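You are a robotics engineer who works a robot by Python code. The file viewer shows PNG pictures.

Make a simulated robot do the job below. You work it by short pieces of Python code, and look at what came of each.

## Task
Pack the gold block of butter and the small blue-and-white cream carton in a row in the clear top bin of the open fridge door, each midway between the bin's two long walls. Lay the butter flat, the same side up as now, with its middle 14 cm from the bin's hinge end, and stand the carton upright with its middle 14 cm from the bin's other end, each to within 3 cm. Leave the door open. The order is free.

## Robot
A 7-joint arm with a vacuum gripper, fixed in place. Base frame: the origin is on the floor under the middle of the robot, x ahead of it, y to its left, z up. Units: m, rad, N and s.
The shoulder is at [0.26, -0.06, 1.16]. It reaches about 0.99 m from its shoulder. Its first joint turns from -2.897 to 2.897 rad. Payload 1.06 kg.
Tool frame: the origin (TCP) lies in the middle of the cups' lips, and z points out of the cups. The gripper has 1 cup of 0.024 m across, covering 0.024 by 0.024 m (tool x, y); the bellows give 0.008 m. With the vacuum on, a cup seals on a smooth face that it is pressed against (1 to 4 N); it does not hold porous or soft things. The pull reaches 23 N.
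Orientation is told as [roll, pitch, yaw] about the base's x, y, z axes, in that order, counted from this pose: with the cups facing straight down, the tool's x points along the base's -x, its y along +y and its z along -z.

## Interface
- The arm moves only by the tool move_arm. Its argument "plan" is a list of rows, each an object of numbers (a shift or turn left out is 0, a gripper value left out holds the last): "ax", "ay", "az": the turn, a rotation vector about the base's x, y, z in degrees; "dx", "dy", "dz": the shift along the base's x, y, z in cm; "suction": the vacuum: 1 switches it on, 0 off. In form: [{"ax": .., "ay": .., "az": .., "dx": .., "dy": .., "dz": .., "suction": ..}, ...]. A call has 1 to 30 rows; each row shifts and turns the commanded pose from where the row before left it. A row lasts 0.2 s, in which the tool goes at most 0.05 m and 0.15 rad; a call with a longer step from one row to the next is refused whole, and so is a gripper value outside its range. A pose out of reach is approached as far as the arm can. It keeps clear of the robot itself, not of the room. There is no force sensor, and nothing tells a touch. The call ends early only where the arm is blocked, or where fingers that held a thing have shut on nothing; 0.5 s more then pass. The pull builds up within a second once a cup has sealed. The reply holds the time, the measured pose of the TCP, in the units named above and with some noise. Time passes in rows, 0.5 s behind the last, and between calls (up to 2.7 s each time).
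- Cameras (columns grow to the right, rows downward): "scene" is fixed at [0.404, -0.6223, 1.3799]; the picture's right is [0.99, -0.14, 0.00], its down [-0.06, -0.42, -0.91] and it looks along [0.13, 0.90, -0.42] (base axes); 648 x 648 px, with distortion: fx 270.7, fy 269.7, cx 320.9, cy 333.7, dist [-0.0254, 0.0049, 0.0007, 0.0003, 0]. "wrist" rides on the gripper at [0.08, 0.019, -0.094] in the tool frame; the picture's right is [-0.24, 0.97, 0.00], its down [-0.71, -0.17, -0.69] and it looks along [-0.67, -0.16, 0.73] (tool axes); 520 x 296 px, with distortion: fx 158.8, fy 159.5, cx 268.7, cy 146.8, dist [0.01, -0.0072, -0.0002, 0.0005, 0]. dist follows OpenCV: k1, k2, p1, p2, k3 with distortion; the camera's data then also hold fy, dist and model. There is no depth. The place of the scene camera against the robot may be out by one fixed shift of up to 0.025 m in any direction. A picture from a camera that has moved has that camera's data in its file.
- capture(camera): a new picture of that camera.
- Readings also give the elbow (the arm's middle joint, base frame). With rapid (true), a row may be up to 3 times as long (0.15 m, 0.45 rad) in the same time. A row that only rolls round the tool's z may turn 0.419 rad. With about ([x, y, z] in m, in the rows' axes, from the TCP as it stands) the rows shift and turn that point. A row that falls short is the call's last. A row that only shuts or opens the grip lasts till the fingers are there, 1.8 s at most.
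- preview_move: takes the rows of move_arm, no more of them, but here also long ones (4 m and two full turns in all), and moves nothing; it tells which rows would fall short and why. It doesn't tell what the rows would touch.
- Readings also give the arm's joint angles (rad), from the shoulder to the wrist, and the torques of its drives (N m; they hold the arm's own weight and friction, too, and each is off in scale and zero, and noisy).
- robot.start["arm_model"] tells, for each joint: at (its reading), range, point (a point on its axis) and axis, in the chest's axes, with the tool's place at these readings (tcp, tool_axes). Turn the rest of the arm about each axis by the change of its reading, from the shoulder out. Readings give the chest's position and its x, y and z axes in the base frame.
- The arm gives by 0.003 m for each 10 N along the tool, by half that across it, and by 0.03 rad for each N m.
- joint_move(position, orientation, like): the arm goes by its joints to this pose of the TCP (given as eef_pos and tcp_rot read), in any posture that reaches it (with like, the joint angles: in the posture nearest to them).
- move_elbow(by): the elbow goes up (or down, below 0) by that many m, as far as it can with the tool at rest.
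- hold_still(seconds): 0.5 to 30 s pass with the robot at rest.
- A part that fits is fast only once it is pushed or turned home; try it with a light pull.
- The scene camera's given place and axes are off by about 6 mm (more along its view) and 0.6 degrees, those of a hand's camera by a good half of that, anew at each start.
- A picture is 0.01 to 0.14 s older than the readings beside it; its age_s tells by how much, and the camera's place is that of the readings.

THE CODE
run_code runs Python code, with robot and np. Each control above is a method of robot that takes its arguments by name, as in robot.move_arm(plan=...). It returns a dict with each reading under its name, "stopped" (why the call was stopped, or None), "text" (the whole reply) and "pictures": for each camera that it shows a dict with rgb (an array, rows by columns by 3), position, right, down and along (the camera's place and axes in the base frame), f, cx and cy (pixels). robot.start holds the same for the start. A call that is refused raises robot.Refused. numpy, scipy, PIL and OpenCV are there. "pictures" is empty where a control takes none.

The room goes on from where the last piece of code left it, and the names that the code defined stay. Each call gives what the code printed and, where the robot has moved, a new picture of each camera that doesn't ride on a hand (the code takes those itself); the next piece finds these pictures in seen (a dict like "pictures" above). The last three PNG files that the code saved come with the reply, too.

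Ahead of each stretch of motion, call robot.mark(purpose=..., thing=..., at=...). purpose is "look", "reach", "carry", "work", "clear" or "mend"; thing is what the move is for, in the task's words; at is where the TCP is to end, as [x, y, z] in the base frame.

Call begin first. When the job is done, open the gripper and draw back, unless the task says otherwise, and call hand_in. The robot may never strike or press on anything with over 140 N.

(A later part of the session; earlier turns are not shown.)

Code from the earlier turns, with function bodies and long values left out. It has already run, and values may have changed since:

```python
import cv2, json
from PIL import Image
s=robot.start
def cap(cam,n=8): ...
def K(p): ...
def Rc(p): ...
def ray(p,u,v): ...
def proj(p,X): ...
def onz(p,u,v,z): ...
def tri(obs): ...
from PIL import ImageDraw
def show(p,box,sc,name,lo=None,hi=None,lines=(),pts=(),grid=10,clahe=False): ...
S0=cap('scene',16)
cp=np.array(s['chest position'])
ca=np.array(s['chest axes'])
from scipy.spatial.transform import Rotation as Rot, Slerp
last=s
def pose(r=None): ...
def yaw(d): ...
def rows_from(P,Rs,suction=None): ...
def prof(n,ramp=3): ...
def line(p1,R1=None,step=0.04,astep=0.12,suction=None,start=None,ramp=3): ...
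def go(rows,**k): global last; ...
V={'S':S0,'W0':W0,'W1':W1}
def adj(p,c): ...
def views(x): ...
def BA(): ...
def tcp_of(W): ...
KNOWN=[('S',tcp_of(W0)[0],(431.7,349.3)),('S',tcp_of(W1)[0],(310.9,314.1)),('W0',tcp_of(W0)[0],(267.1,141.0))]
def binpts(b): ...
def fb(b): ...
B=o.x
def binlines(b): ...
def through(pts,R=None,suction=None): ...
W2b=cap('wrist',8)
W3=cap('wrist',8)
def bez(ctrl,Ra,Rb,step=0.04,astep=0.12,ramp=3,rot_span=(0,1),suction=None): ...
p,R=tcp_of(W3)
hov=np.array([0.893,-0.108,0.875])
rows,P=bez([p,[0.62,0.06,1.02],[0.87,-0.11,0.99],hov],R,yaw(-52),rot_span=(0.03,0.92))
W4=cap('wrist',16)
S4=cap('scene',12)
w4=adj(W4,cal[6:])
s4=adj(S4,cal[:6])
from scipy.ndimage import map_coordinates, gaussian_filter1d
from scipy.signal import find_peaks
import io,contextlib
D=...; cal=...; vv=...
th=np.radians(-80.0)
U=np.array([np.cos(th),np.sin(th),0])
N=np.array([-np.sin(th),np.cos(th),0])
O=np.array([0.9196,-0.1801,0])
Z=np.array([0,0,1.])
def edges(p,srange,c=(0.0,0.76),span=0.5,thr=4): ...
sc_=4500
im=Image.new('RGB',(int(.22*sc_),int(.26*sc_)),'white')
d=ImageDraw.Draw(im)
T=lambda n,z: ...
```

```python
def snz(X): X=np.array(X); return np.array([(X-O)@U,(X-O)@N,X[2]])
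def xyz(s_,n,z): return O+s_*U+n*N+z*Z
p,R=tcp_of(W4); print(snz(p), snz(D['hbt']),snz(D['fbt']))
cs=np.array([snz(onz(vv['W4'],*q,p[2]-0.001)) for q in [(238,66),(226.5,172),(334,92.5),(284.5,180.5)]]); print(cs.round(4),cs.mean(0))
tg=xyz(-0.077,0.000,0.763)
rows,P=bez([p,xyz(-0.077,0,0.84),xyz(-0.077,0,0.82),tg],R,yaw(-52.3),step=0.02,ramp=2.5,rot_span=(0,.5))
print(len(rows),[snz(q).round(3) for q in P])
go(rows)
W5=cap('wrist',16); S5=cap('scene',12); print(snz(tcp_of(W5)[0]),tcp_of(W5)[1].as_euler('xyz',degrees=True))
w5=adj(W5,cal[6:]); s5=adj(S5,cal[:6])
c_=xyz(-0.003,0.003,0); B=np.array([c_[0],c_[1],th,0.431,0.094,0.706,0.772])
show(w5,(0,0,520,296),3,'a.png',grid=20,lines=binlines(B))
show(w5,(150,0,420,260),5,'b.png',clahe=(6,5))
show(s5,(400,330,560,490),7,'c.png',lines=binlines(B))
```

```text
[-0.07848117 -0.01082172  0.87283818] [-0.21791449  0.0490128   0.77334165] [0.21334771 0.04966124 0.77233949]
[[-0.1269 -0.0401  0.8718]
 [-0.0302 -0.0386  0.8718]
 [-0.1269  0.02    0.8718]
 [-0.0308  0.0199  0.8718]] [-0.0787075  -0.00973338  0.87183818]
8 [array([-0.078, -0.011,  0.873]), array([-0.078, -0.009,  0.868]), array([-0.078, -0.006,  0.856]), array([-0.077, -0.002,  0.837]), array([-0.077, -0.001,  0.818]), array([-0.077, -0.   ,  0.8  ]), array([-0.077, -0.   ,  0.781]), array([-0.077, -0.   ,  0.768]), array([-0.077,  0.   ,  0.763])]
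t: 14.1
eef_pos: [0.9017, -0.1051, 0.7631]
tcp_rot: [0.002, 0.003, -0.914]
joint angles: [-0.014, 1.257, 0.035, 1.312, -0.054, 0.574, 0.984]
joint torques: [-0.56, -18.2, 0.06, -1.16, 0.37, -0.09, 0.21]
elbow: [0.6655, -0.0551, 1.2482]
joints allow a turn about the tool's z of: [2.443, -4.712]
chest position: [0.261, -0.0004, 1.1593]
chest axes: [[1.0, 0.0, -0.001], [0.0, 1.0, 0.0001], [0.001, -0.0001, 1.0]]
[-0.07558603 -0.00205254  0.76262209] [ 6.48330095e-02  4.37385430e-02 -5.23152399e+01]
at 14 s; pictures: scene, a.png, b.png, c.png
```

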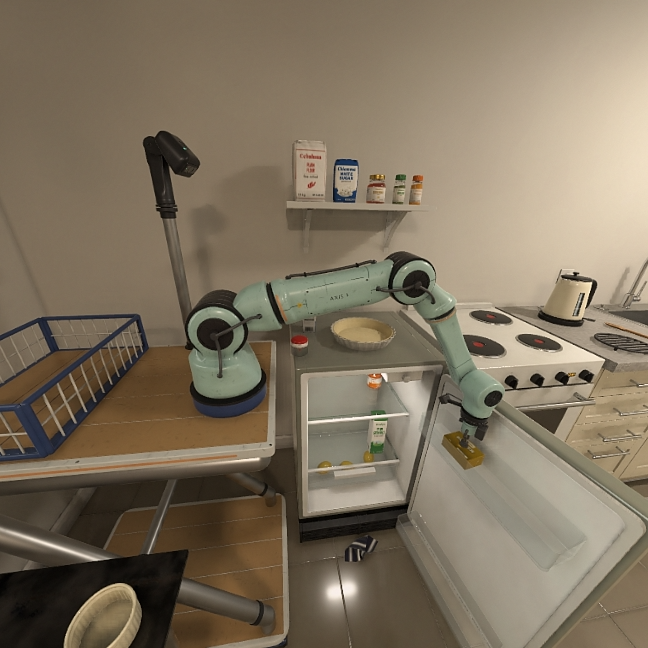

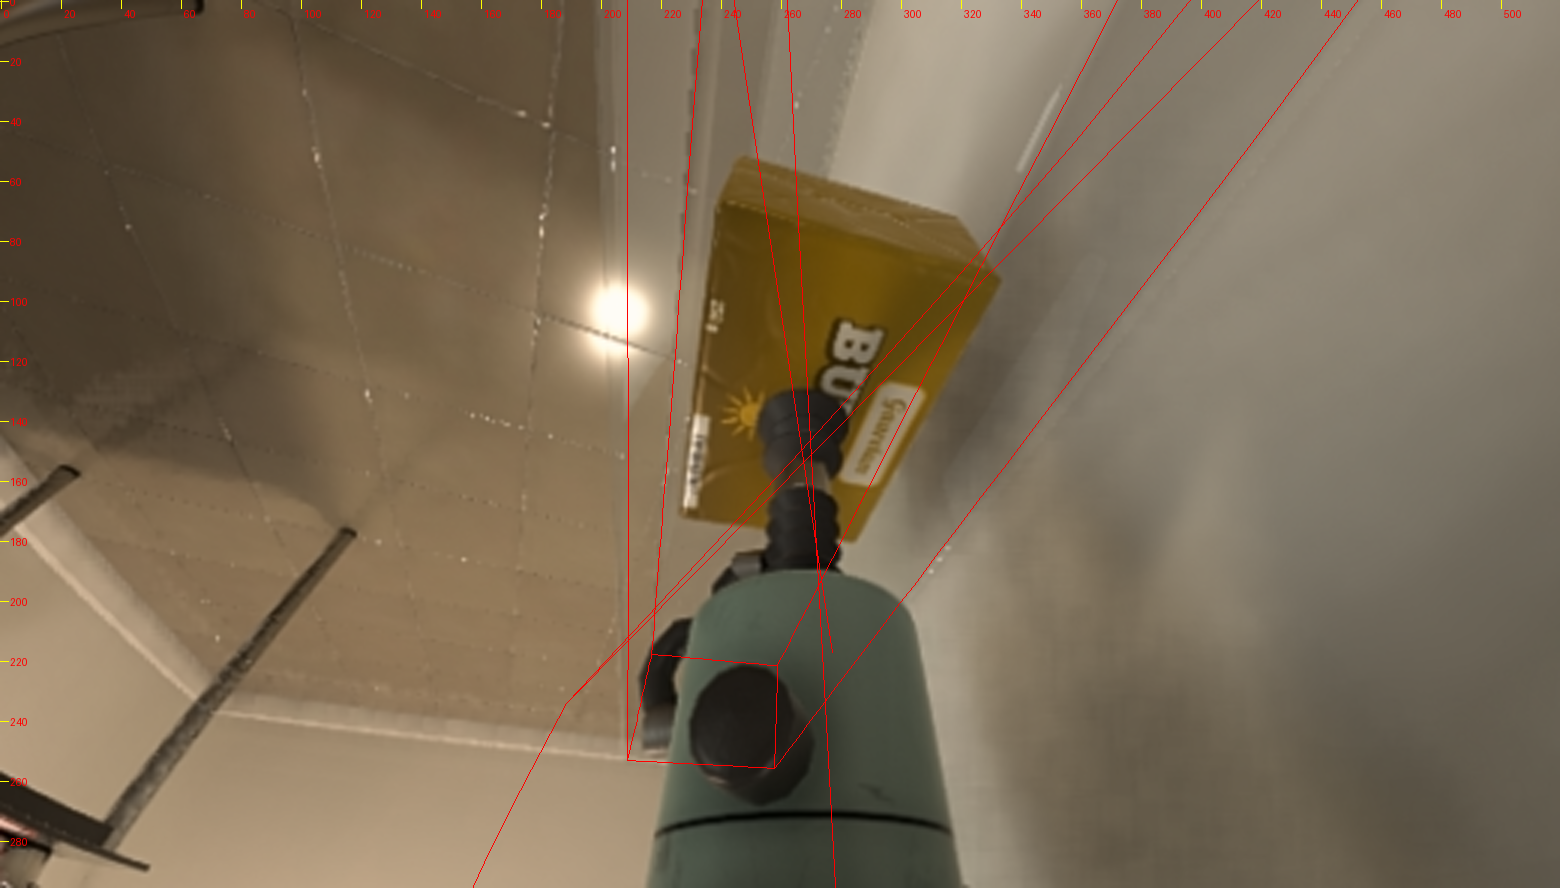

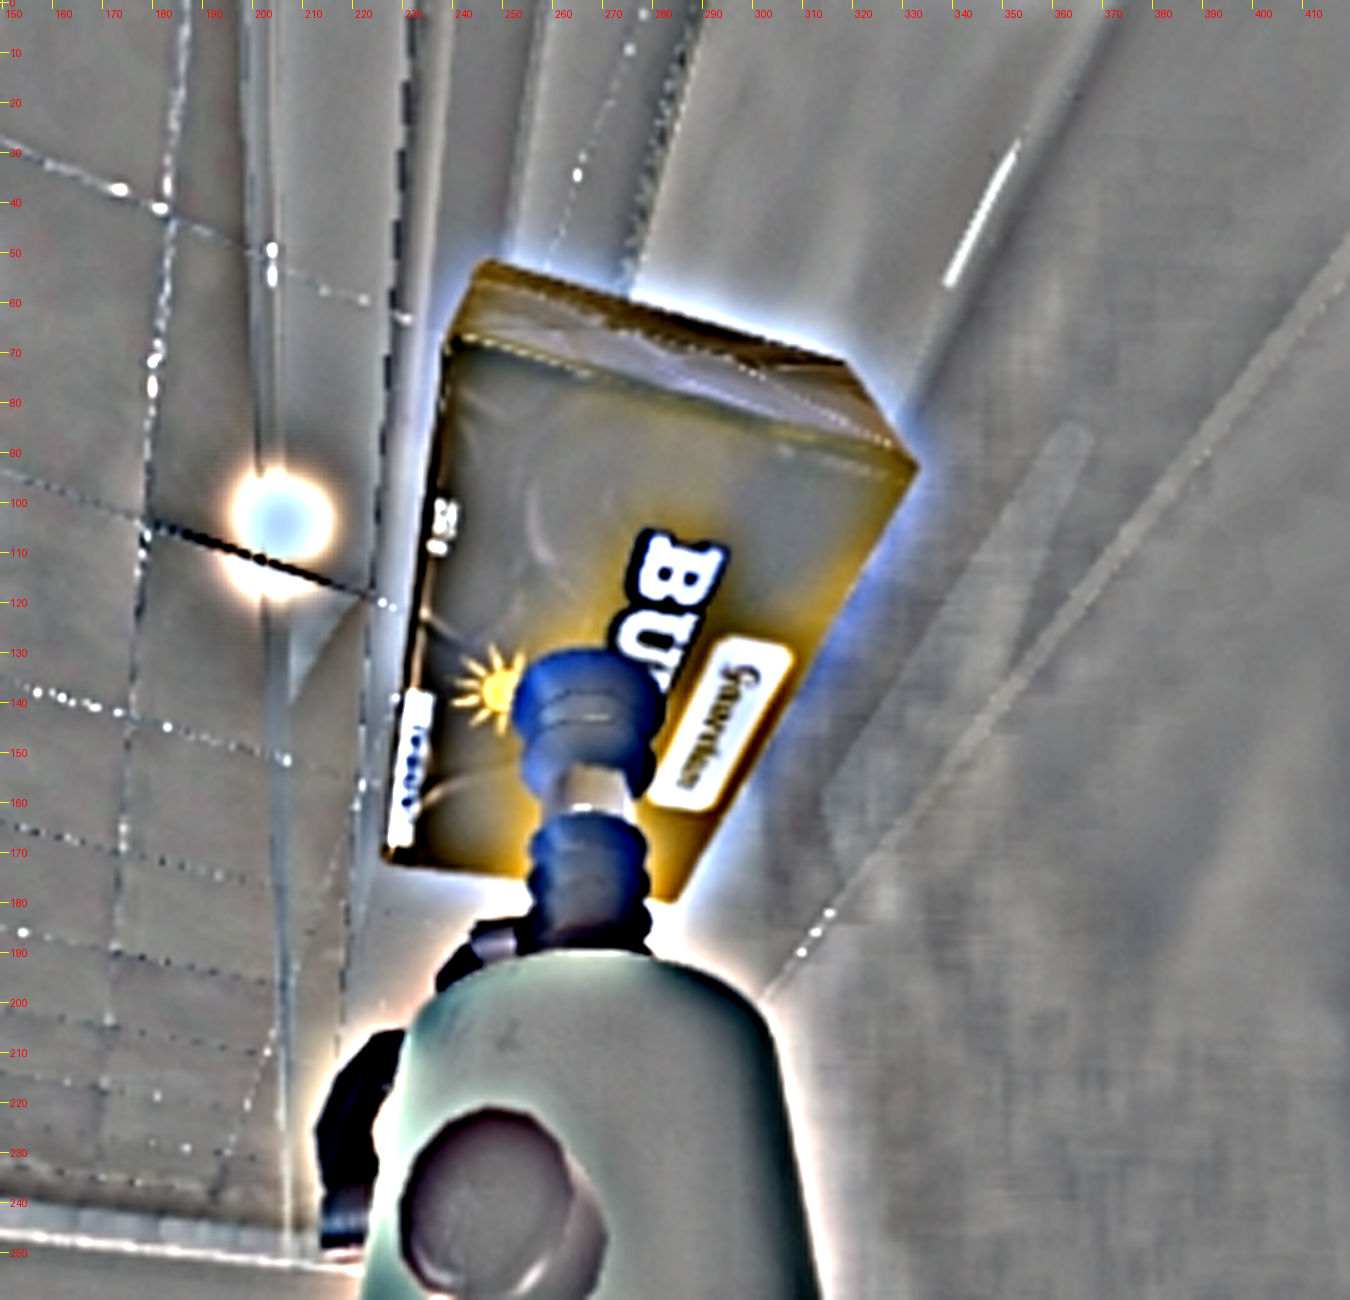

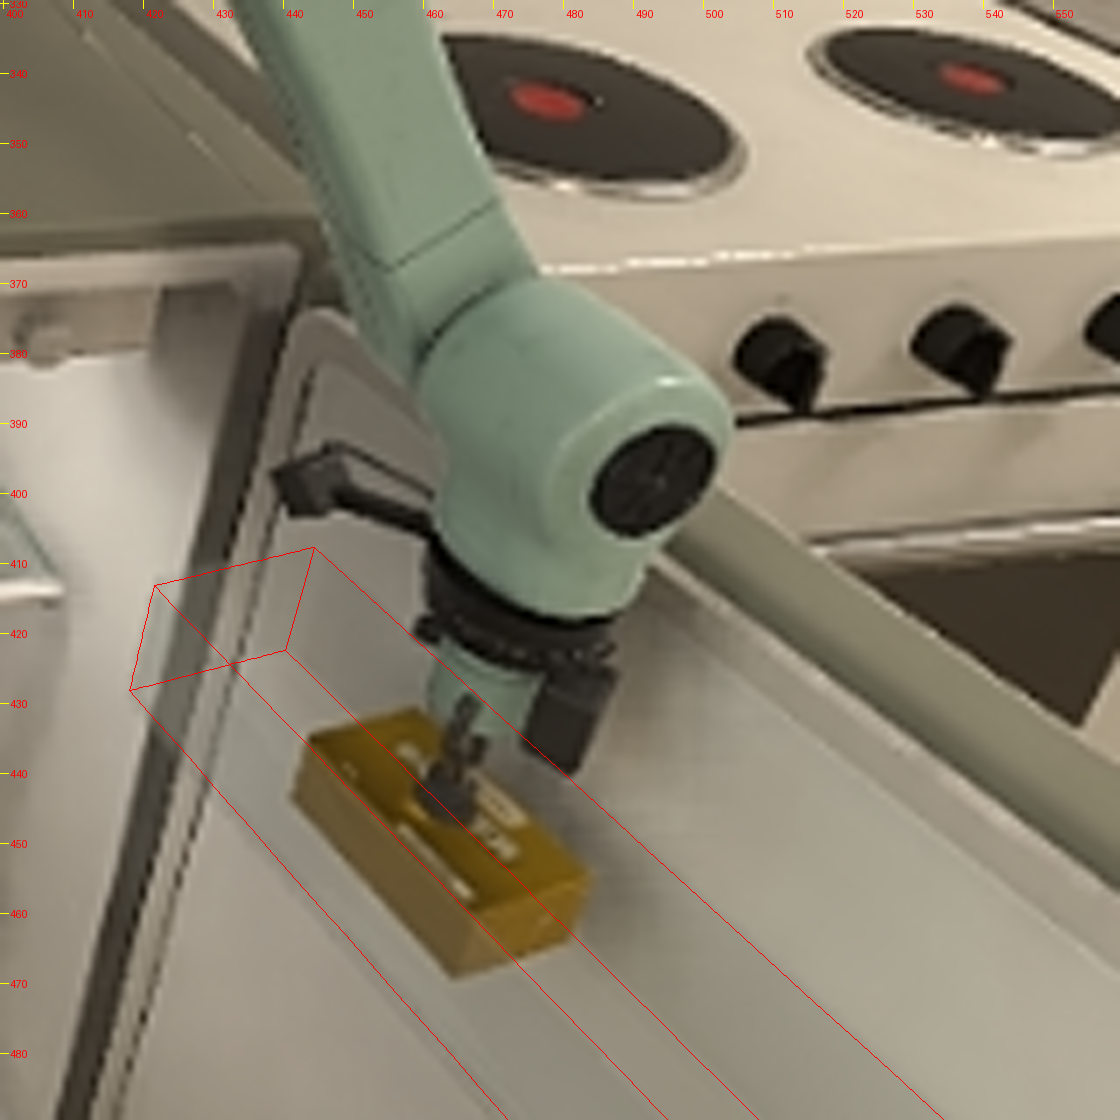

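```python
V['W5']=W5; vv=views(cal)
for nm,q,z in [('fto',(198.3,20),.771),('fti',(204.3,20),.771),('fto',(204,170),.771),('fti',(207.3,170),.771),('bti',(399,68),.772),('bto',(403,71),.772),('bti',(330,159),.772),('fbo',(231,20),.702),('fbi',(237,20),.706),('bb',(364,20),.71),('end',(207,252),.771)]:
    print(nm,snz(onz(vv['W5'],*q,z)).round(4))
sc_=9000; im=Image.new('RGB',(int(.14*sc_),int(.11*sc_)),'white'); d=ImageDraw.Draw(im)
T=lambda n,z:((n+.07)*sc_,(0.79-z)*sc_)
for n in np.arange(-.06,.07,.01): d.line([T(n,.67),T(n,.93)],fill=(225,225,225)); d.text(T(n,.789),'%d'%round(n*1000),fill='black')
for z in np.arange(.68,.79,.01): d.line([T(-.09,z),T(.13,z)],fill=(225,225,225)); d.text(T(-.07,z),'%d'%round(z*1000),fill='black')
for k,sr,col,sp,t_ in [('S',(-.1,.17),'red',.3,10),('W0',(-.17,0.0),'green',.4,10),('W1',(-.15,.1),'blue',.4,12),('W2',(-.15,.1),'orange',.4,12),('W5',(-.16,-.135),'black',1.0,8)]:
    for cn,cz,a,h in edges(vv[k],sr,span=sp,thr=t_):
        d.line([T(cn,cz),T(cn+1.5*np.cos(a),cz+1.5*np.sin(a))],fill=col,width=1 if abs(h)<40 else 2)
im.save('a.png')
```

```text
fto [-0.1413 -0.0485  0.771 ]
fti [-0.142  -0.0461  0.771 ]
fto [-0.0385 -0.0482  0.771 ]
fti [-0.0391 -0.0455  0.771 ]
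bti [-0.1466  0.049   0.772 ]
bto [-0.1459  0.0522  0.772 ]
bti [-0.0772  0.049   0.772 ]
fbo [-0.1364 -0.0453  0.702 ]
fbi [-0.138  -0.0404  0.706 ]
bb [-0.1613  0.0499  0.71  ]
end [ 0.2107 -0.0476  0.771 ]
at 14 s; pictures: a.png
```

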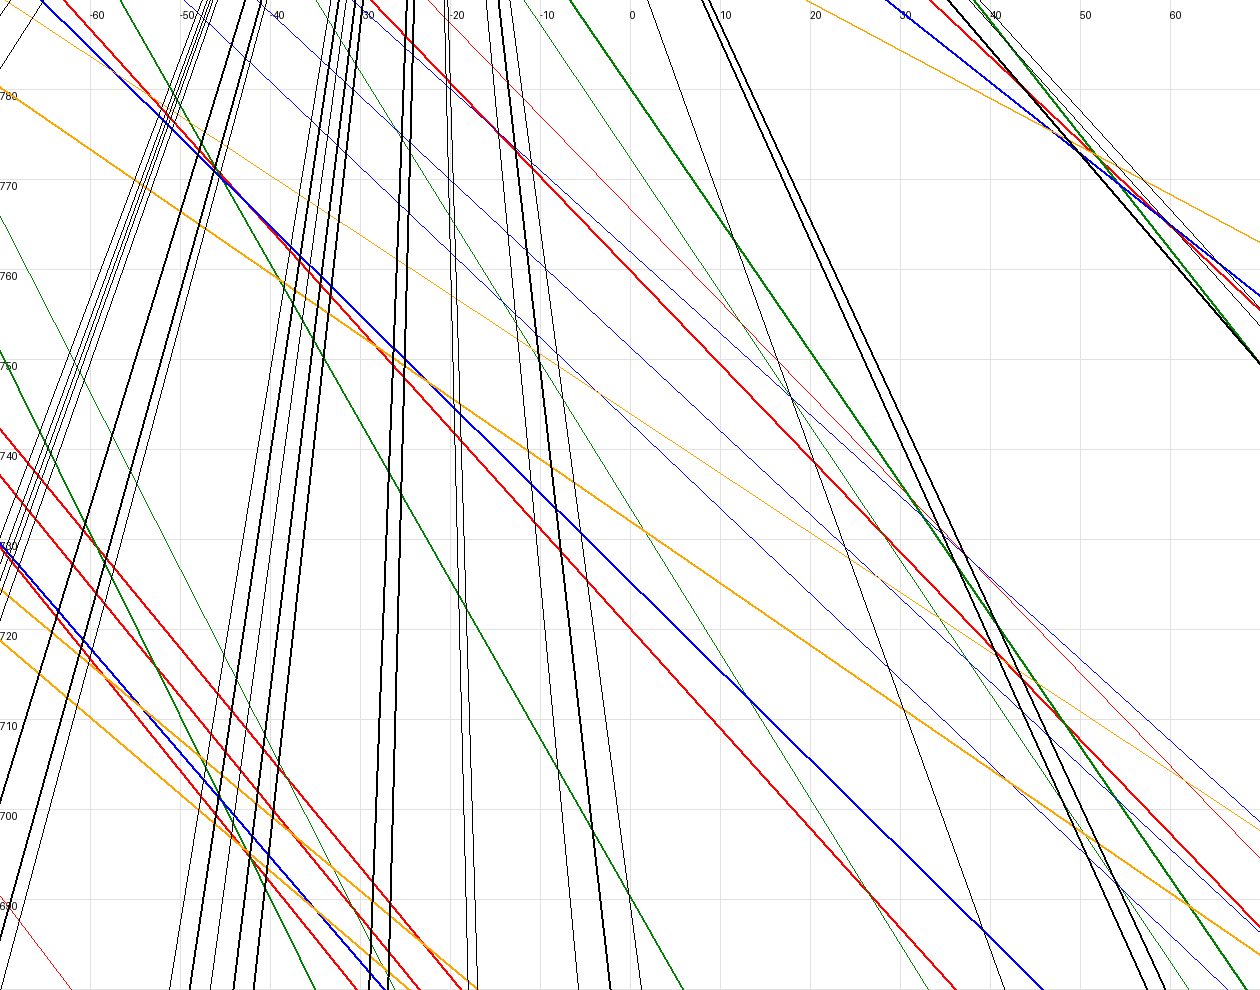

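```python
def rel(ds,dn,dz,**k):
    d=(ds*U+dn*N+dz*Z)/10; return dict(dx=float(d[0]),dy=float(d[1]),dz=float(d[2]),**k)
go([rel(-1,1.2,-5),rel(-1,1.3,-6),rel(0,0,-4.5),rel(0,0,-2.5),rel(0,0,-1.5)])
W6=cap('wrist',12); S6=cap('scene',12); print(snz(tcp_of(W6)[0]),tcp_of(W6)[1].as_euler('xyz',degrees=True))
def shift(A,Bp,box):
    x0,y0,x1,y1=box; a=A['rgb'].mean(2).astype(np.float32); b=Bp['rgb'].mean(2).astype(np.float32)
    M=np.array([[1,0,x0],[0,1,y0]],np.float32)
    c,M=cv2.findTransformECC(a[y0:y1,x0:x1].copy(),b,M,cv2.MOTION_TRANSLATION,(3,100,1e-6),None,1); return (M[:,2]-[x0,y0]).round(2),round(c,3)
for Wx in (W3,W4,W5,W6): print('butter in hand',shift(W2b,Wx,(277,104,297,128)))
print('door',shift(S0,S6,(590,490,645,570)))
show(adj(W6,cal[6:]),(150,0,420,260),4,'b.png')
show(adj(S6,cal[:6]),(400,330,560,490),7,'c.png')
```

```text
t: 15.4
eef_pos: [0.9055, -0.1041, 0.7471]
tcp_rot: [0.002, 0.003, -0.914]
joint angles: [-0.016, 1.299, 0.035, 1.276, -0.058, 0.567, 0.988]
joint torques: [-0.44, -17.74, 0.5, -1.22, 0.34, -0.07, 0.16]
elbow: [0.6709, -0.0523, 1.2338]
joints allow a turn about the tool's z of: [2.443, -4.712]
chest position: [0.261, -0.0005, 1.1593]
chest axes: [[1.0, 0.0, -0.001], [0.0, 1.0, 0.0002], [0.001, -0.0002, 1.0]]
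[-7.67131299e-02  3.66997614e-04  7.44565044e-01] [  0.08700684   0.14349736 -52.34707658]
butter in hand (array([0.04, 0.37]), 0.993)
butter in hand (array([-0.12, -0.72]), 0.966)
butter in hand (array([-0.2 , -0.84]), 0.982)
butter in hand (array([-0.2 , -0.84]), 0.982)
door (array([0., 0.]), 1.0)
at 15 s; pictures: scene, b.png, c.png
```

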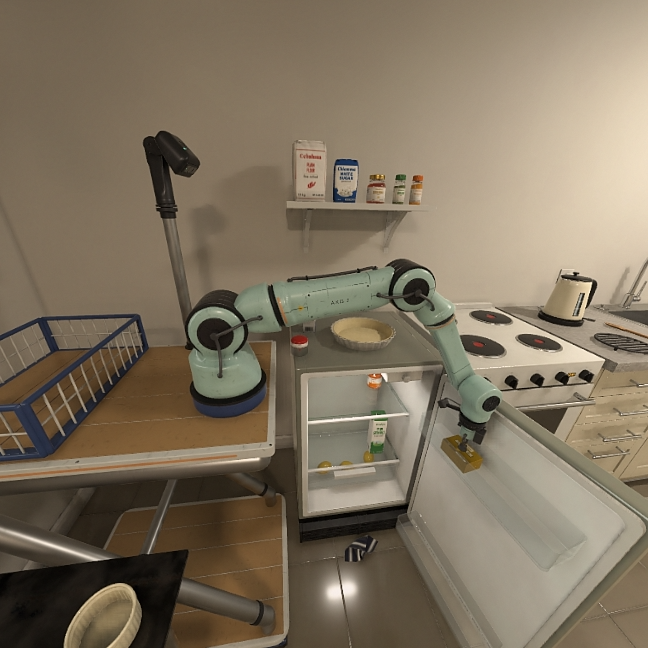

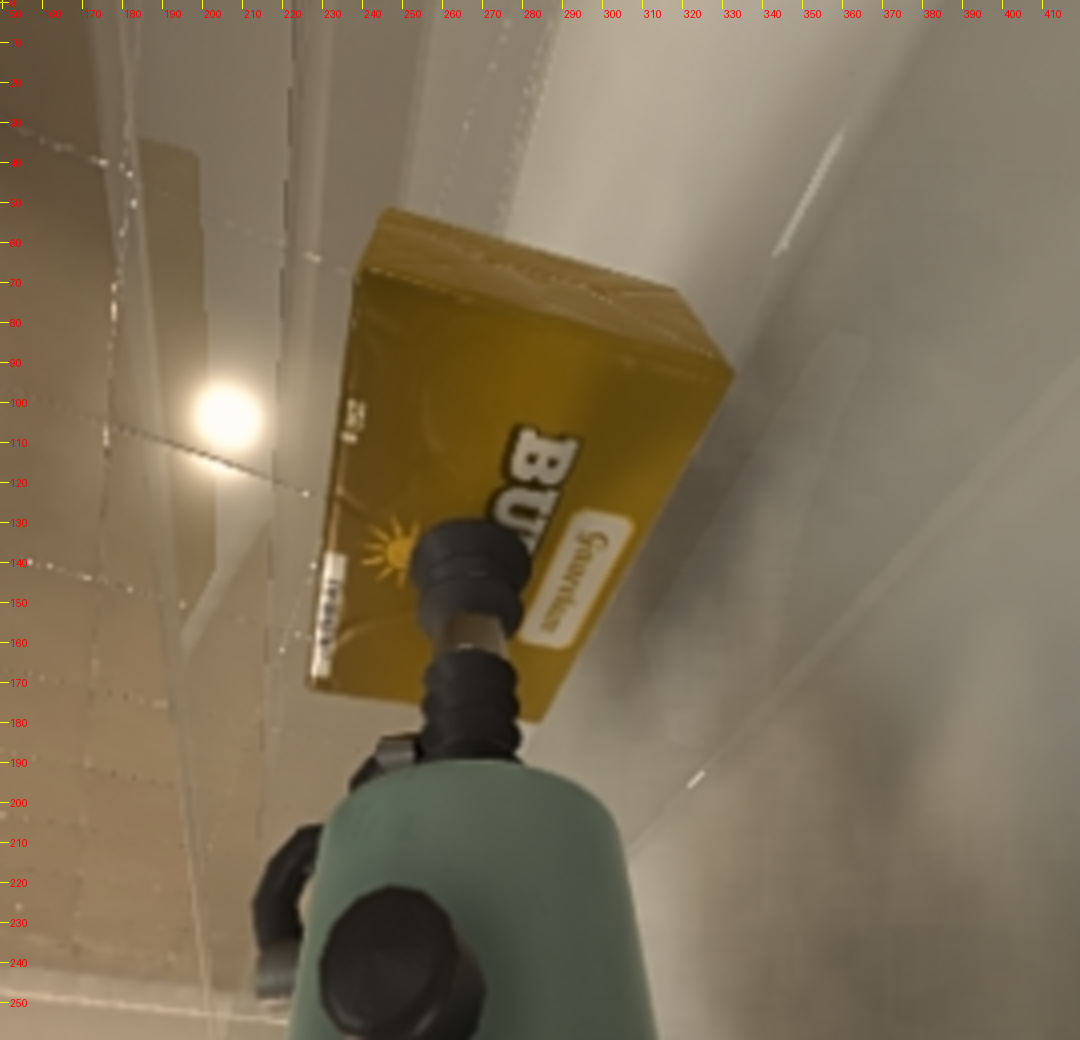

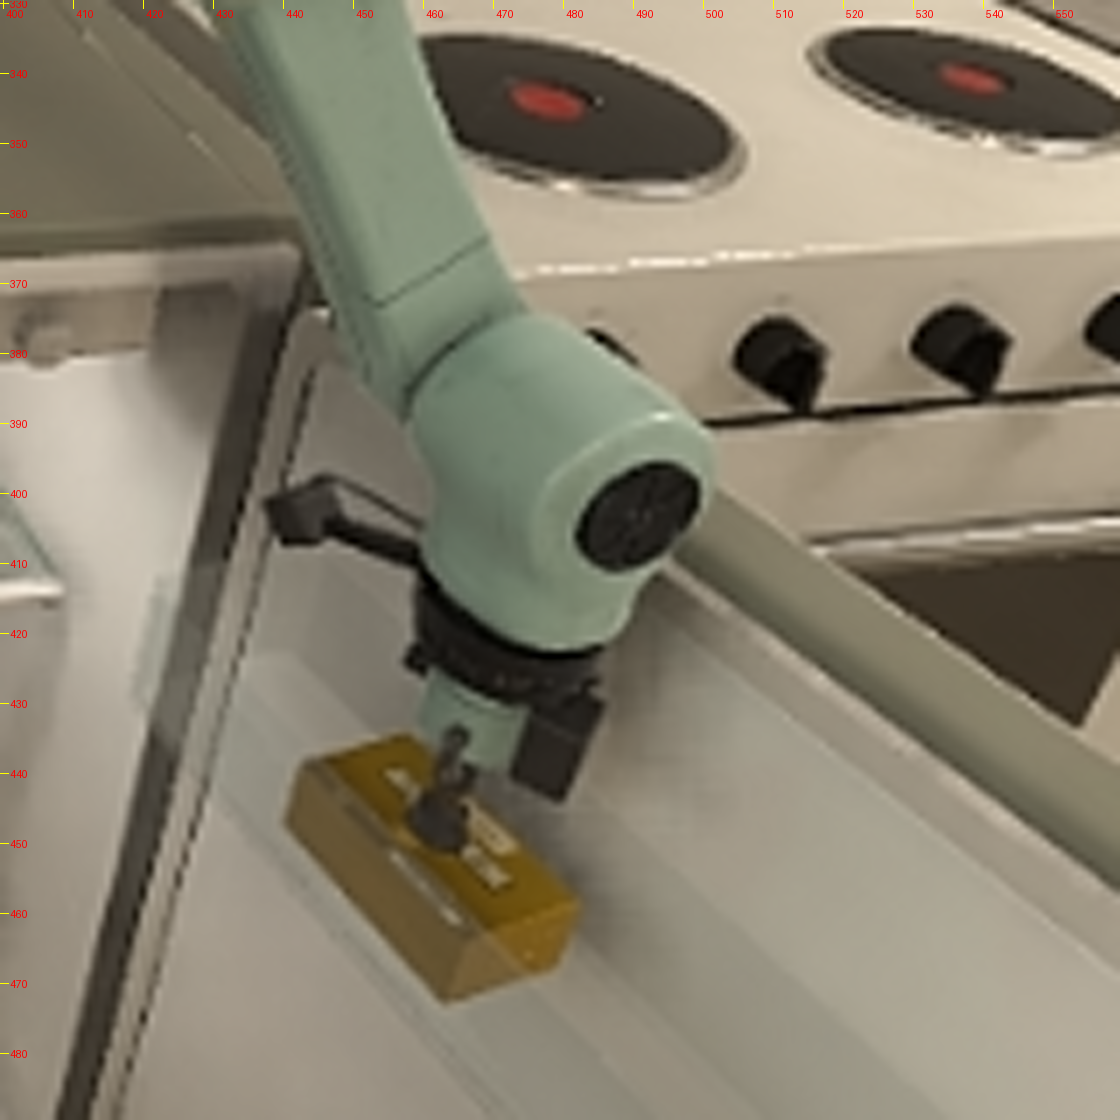

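```python
go([rel(0,0,-2),rel(0,0,-1.5)])
W7=cap('wrist',12); S7=cap('scene',12); print(snz(tcp_of(W7)[0]).round(4),tcp_of(W7)[1].as_euler('xyz',degrees=True))
print('butter in hand',shift(W2b,W7,(277,104,297,128)))
print('door',shift(S0,S7,(590,490,645,570)),'butter in scene',shift(S6,S7,(455,460,480,476)))
```

```text
t: 15.9
eef_pos: [0.9055, -0.1041, 0.7467]
tcp_rot: [0.002, 0.002, -0.915]
joint angles: [-0.017, 1.299, 0.035, 1.276, -0.058, 0.565, 0.988]
joint torques: [-0.46, -13.08, 0.54, -0.5, 0.52, -0.27, 0.16]
elbow: [0.6709, -0.0523, 1.2338]
joints allow a turn about the tool's z of: [2.443, -4.712]
chest position: [0.2607, -0.0004, 1.1594]
chest axes: [[1.0, 0.0, -0.0008], [0.0, 1.0, 0.0001], [0.0008, -0.0001, 1.0]]
[-7.670e-02  4.000e-04  7.442e-01] [  0.1080131    0.07059837 -52.35756532]
butter in hand (array([-0.19, -0.77]), 0.982)
door (array([0., 0.]), 1.0) butter in scene (array([0.03, 0.17]), 0.997)
at 16 s; pictures: scene
```

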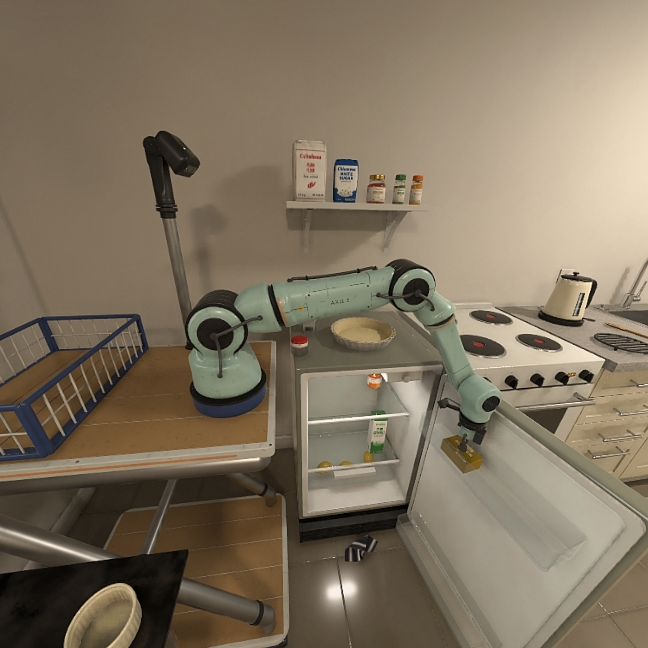

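```python
zc=D['c_cap'][2]; print({k:v.round(4) for k,v in D.items() if k.startswith('c_')})
def ortho(p,c,half,z,name,px=900,lo=0,hi=200,circ=()):
    xs=np.linspace(-half,half,px); X,Y=np.meshgrid(c[0]+xs,c[1]-xs)
    q=proj(p,np.c_[X.ravel(),Y.ravel(),np.full(X.size,z)]).astype(np.float32)
    a=cv2.remap(p['rgb'].astype(np.float32),q[:,0].reshape(px,px),q[:,1].reshape(px,px),cv2.INTER_CUBIC)
    im=Image.fromarray(np.clip((a-lo)/(hi-lo)*255,0,255).astype(np.uint8)); d=ImageDraw.Draw(im)
    T=lambda x,y:((x-c[0]+half)/(2*half)*(px-1),(c[1]+half-y)/(2*half)*(px-1))
    for x in np.arange(np.ceil((c[0]-half)*100)/100,c[0]+half,.01): u=T(x,0)[0]; d.line([u,0,u,10],fill='red'); d.text((u+2,10),'%.2f'%x,fill='red')
    for y in np.arange(np.ceil((c[1]-half)*100)/100,c[1]+half,.01): v=T(0,y)[1]; d.line([0,v,10,v],fill='red'); d.text((12,v-5),'%.2f'%y,fill='red')
    for x,y,r in circ: d.ellipse([T(x-r,y+r),T(x+r,y-r)],outline='red')
    im.save(name)
ortho(vv['W1'],D['c_cap'],0.05,zc,'a.png',circ=[(*D['c_cap'][:2],0.012)])
ortho(vv['W1'],D['c_cap'],0.05,1.0235,'b.png',circ=[(*D['c_cap'][:2],0.012)])
show(W3,(400,115,520,250),8,'c.png',0,200)
```

```text
{'c_tip': array([0.5012, 0.4204, 0.9995]), 'c_bl': array([0.4814, 0.4743, 1.0272]), 'c_br': array([0.5378, 0.477 , 1.0228]), 'c_fl': array([0.4764, 0.4306, 1.0225]), 'c_fr': array([0.5277, 0.4191, 1.0238]), 'c_cap': array([0.5058, 0.4524, 1.0379]), 'c_bar': array([0.5009, 0.4212, 0.9222]), 'c_flb': array([0.4768, 0.4284, 0.9029]), 'c_frb': array([0.5263, 0.4195, 0.9032])}
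at 16 s; pictures: a.png, b.png, c.png
```

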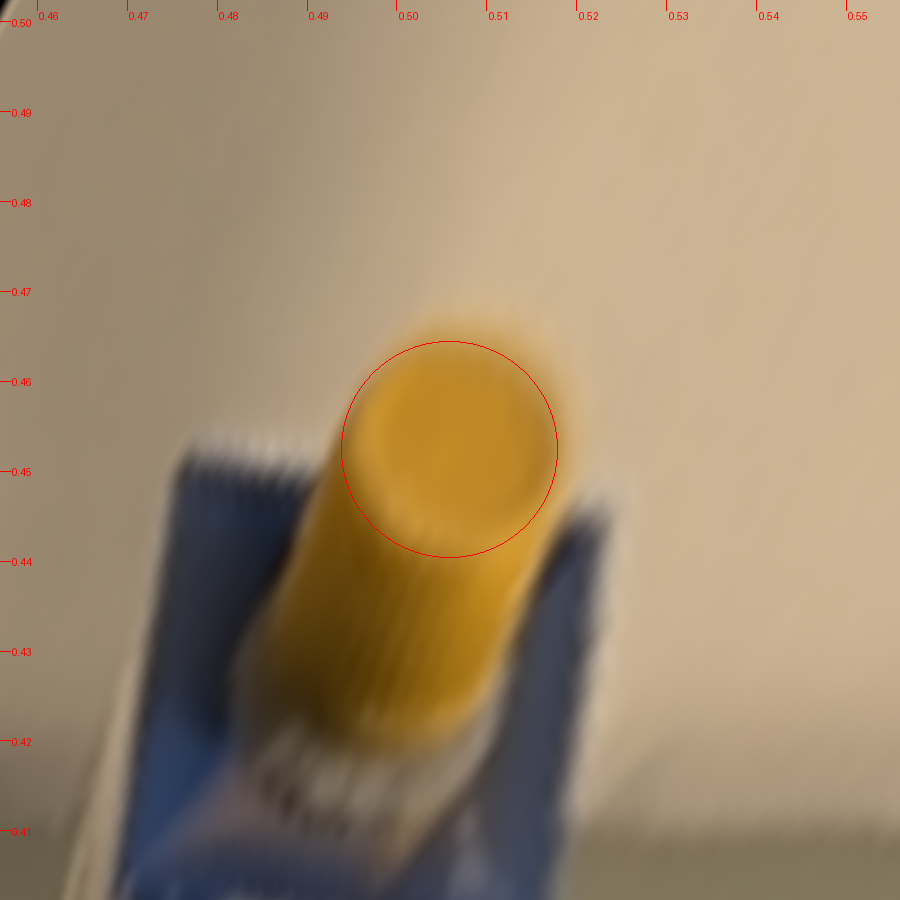

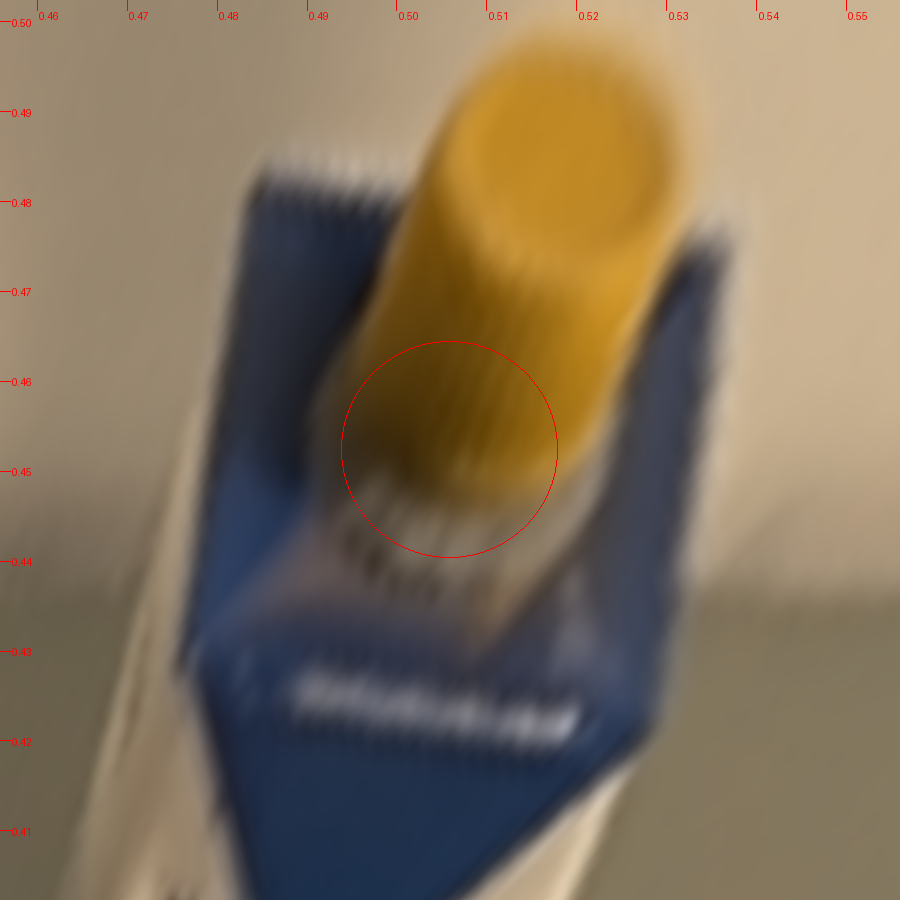

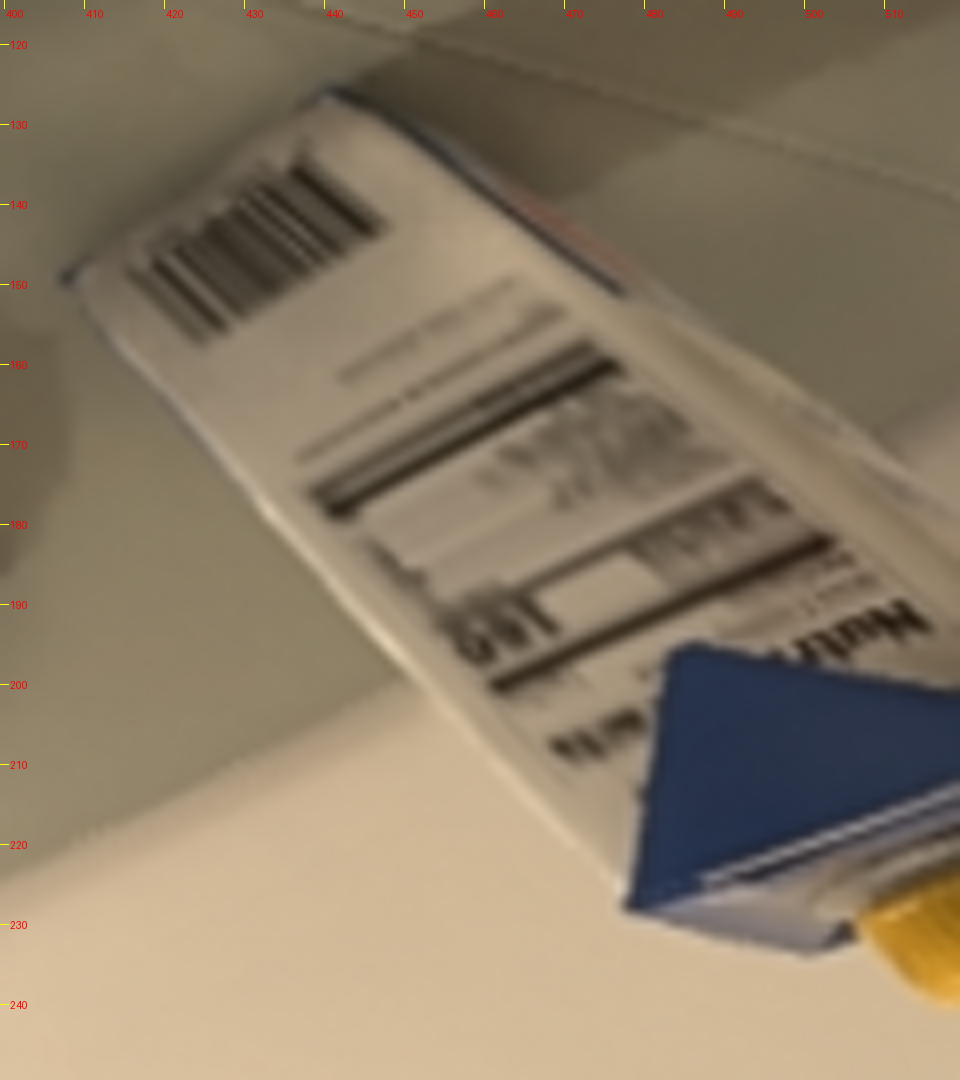

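```python
show(S4,(270,130,450,330),7,'a.png',0,220)
am=s['arm_model']
def fk(q):
    pts=[cp+np.array(a)@ca for a in am['point']]; ax=[np.array(a)@ca for a in am['axis']]; t=cp+np.array(am['tcp'])@ca
    for i in range(7):
        R=Rot.from_rotvec(ax[i]/np.linalg.norm(ax[i])*(q[i]-am['at'][i]))
        for j in range(i+1,7): pts[j]=pts[i]+R.apply(pts[j]-pts[i]); ax[j]=R.apply(ax[j])
        t=pts[i]+R.apply(t-pts[i])
    return np.array(pts),np.array(ax),t
print(fk(last['joint angles']))
```

```text
(array([[ 0.25953566, -0.06014024,  1.01047737],
       [ 0.25960748, -0.06019188,  1.16047748],
       [ 0.37902211, -0.05818607,  1.19383186],
       [ 0.6684072 , -0.05180601,  1.23343692],
       [ 0.76458944, -0.04660356,  1.15571568],
       [ 0.90341487, -0.10391232,  0.94539864],
       [ 0.90361401, -0.10368741,  0.87539917]]), array([[ 0.00000000e+00,  0.00000000e+00, -1.00000137e+00],
       [-1.70774202e-02,  9.99860873e-01,  8.25200000e-05],
       [ 9.63141299e-01,  1.64405036e-02,  2.68458421e-01],
       [-2.64725251e-02,  9.99114266e-01,  3.38579846e-02],
       [ 5.36019130e-01,  4.28002882e-02, -8.43108729e-01],
       [-7.54371137e-02,  9.97162400e-01,  2.62144823e-03],
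       [ 2.48187778e-03,  2.83617642e-03, -9.99994128e-01]]), array([ 0.90394494, -0.10327874,  0.74740012]))
at 16 s; pictures: a.png
```

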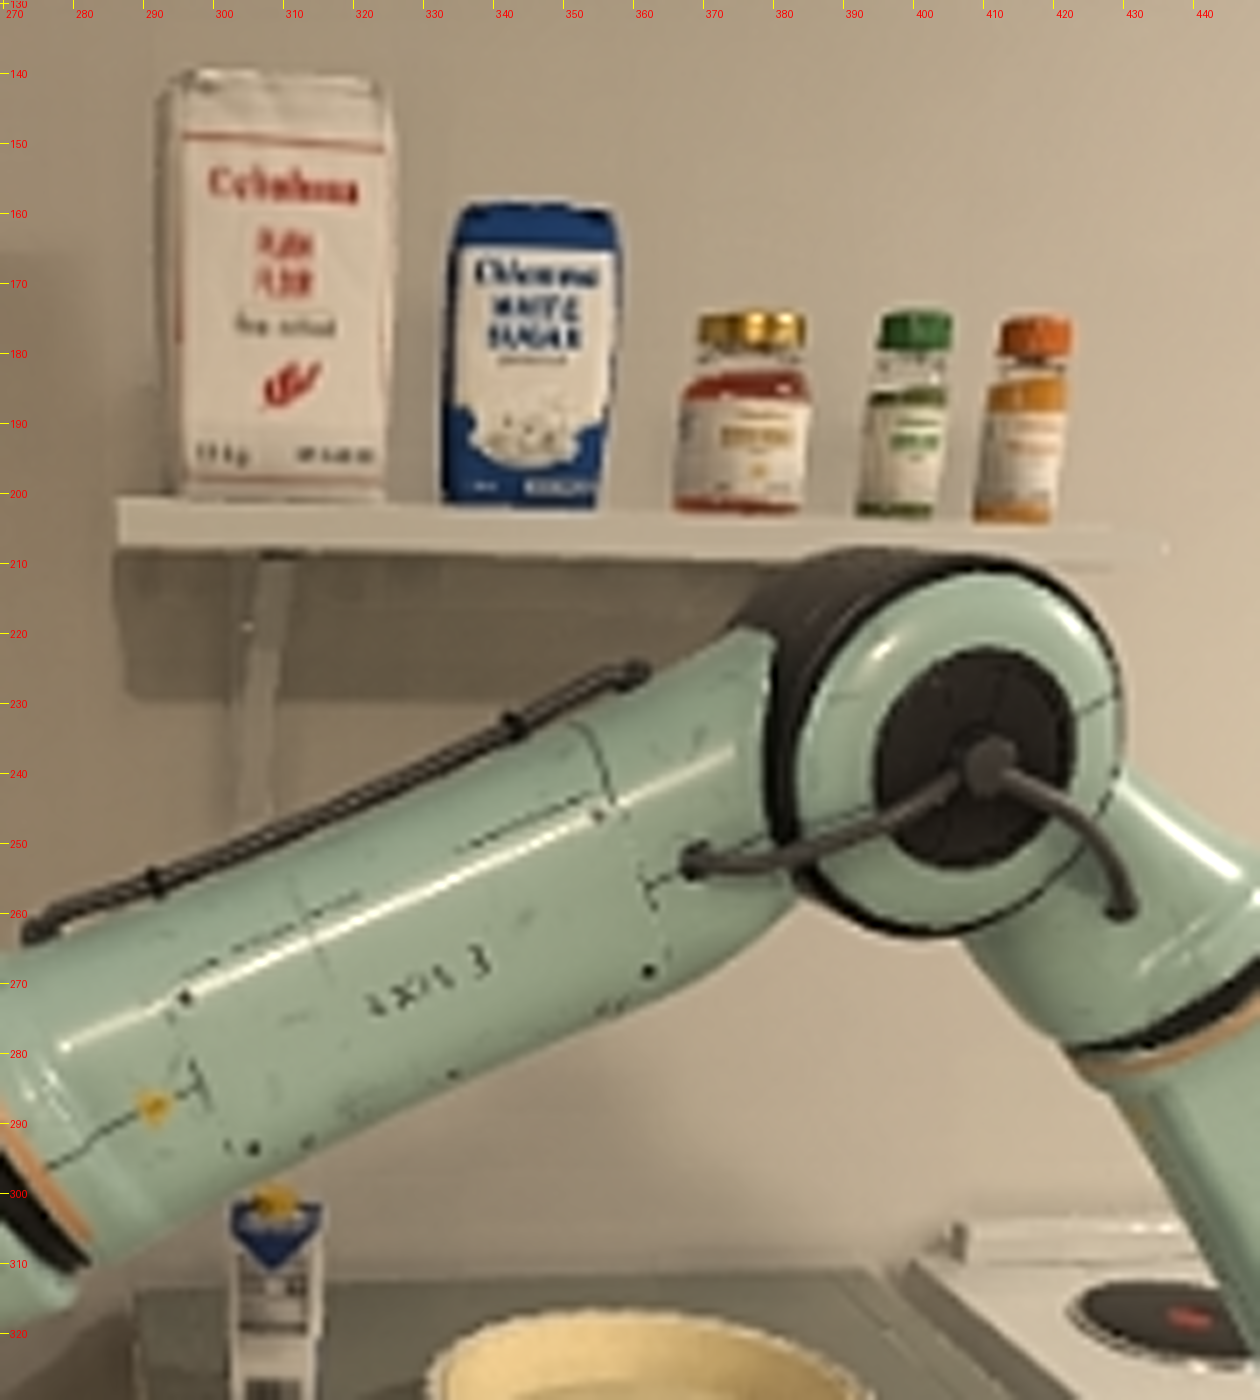

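```python
tg=xyz(-0.080,-0.018,0.87)
robot.mark(purpose='clear',thing='gold block of butter',at=tg.tolist())
go([dict(suction=0),rel(0,0,1.5),rel(0,0,1.5),rel(0,0,3),rel(0,-1,10),rel(0,-2,22),rel(-1,-4,32),rel(-1,-6,35),rel(-1,-5,24)])
W8=cap('wrist',12); S8=cap('scene',12); print(snz(tcp_of(W8)[0]).round(4),tcp_of(W8)[1].as_euler('xyz',degrees=True))
print('door',shift(S0,S8,(590,490,645,570)),'butter in scene',shift(S7,S8,(455,460,480,476)))
show(adj(W8,cal[6:]),(200,0,380,220),6,'b.png')
show(adj(S8,cal[:6]),(400,330,560,490),7,'c.png')
```

```text
t: 18.6
eef_pos: [0.8853, -0.1029, 0.8724]
tcp_rot: [0.002, 0.002, -0.913]
joint angles: [-0.024, 1.018, 0.026, 1.492, -0.033, 0.63, 0.977]
joint torques: [0.01, -28.96, -0.54, -6.96, -0.56, 0.08, 0.21]
elbow: [0.6318, -0.0502, 1.3431]
joints allow a turn about the tool's z of: [2.618, -4.712]
chest position: [0.2613, -0.0006, 1.1592]
chest axes: [[1.0, 0.0, -0.0013], [0.0, 1.0, 0.0002], [0.0013, -0.0002, 1.0]]
[-0.0813 -0.0174  0.87  ] [ 1.89616959e-02  6.93293805e-02 -5.24229313e+01]
door (array([0.  , 0.03]), 1.0) butter in scene (array([0., 0.]), 0.998)
at 19 s; pictures: scene, b.png, c.png
```

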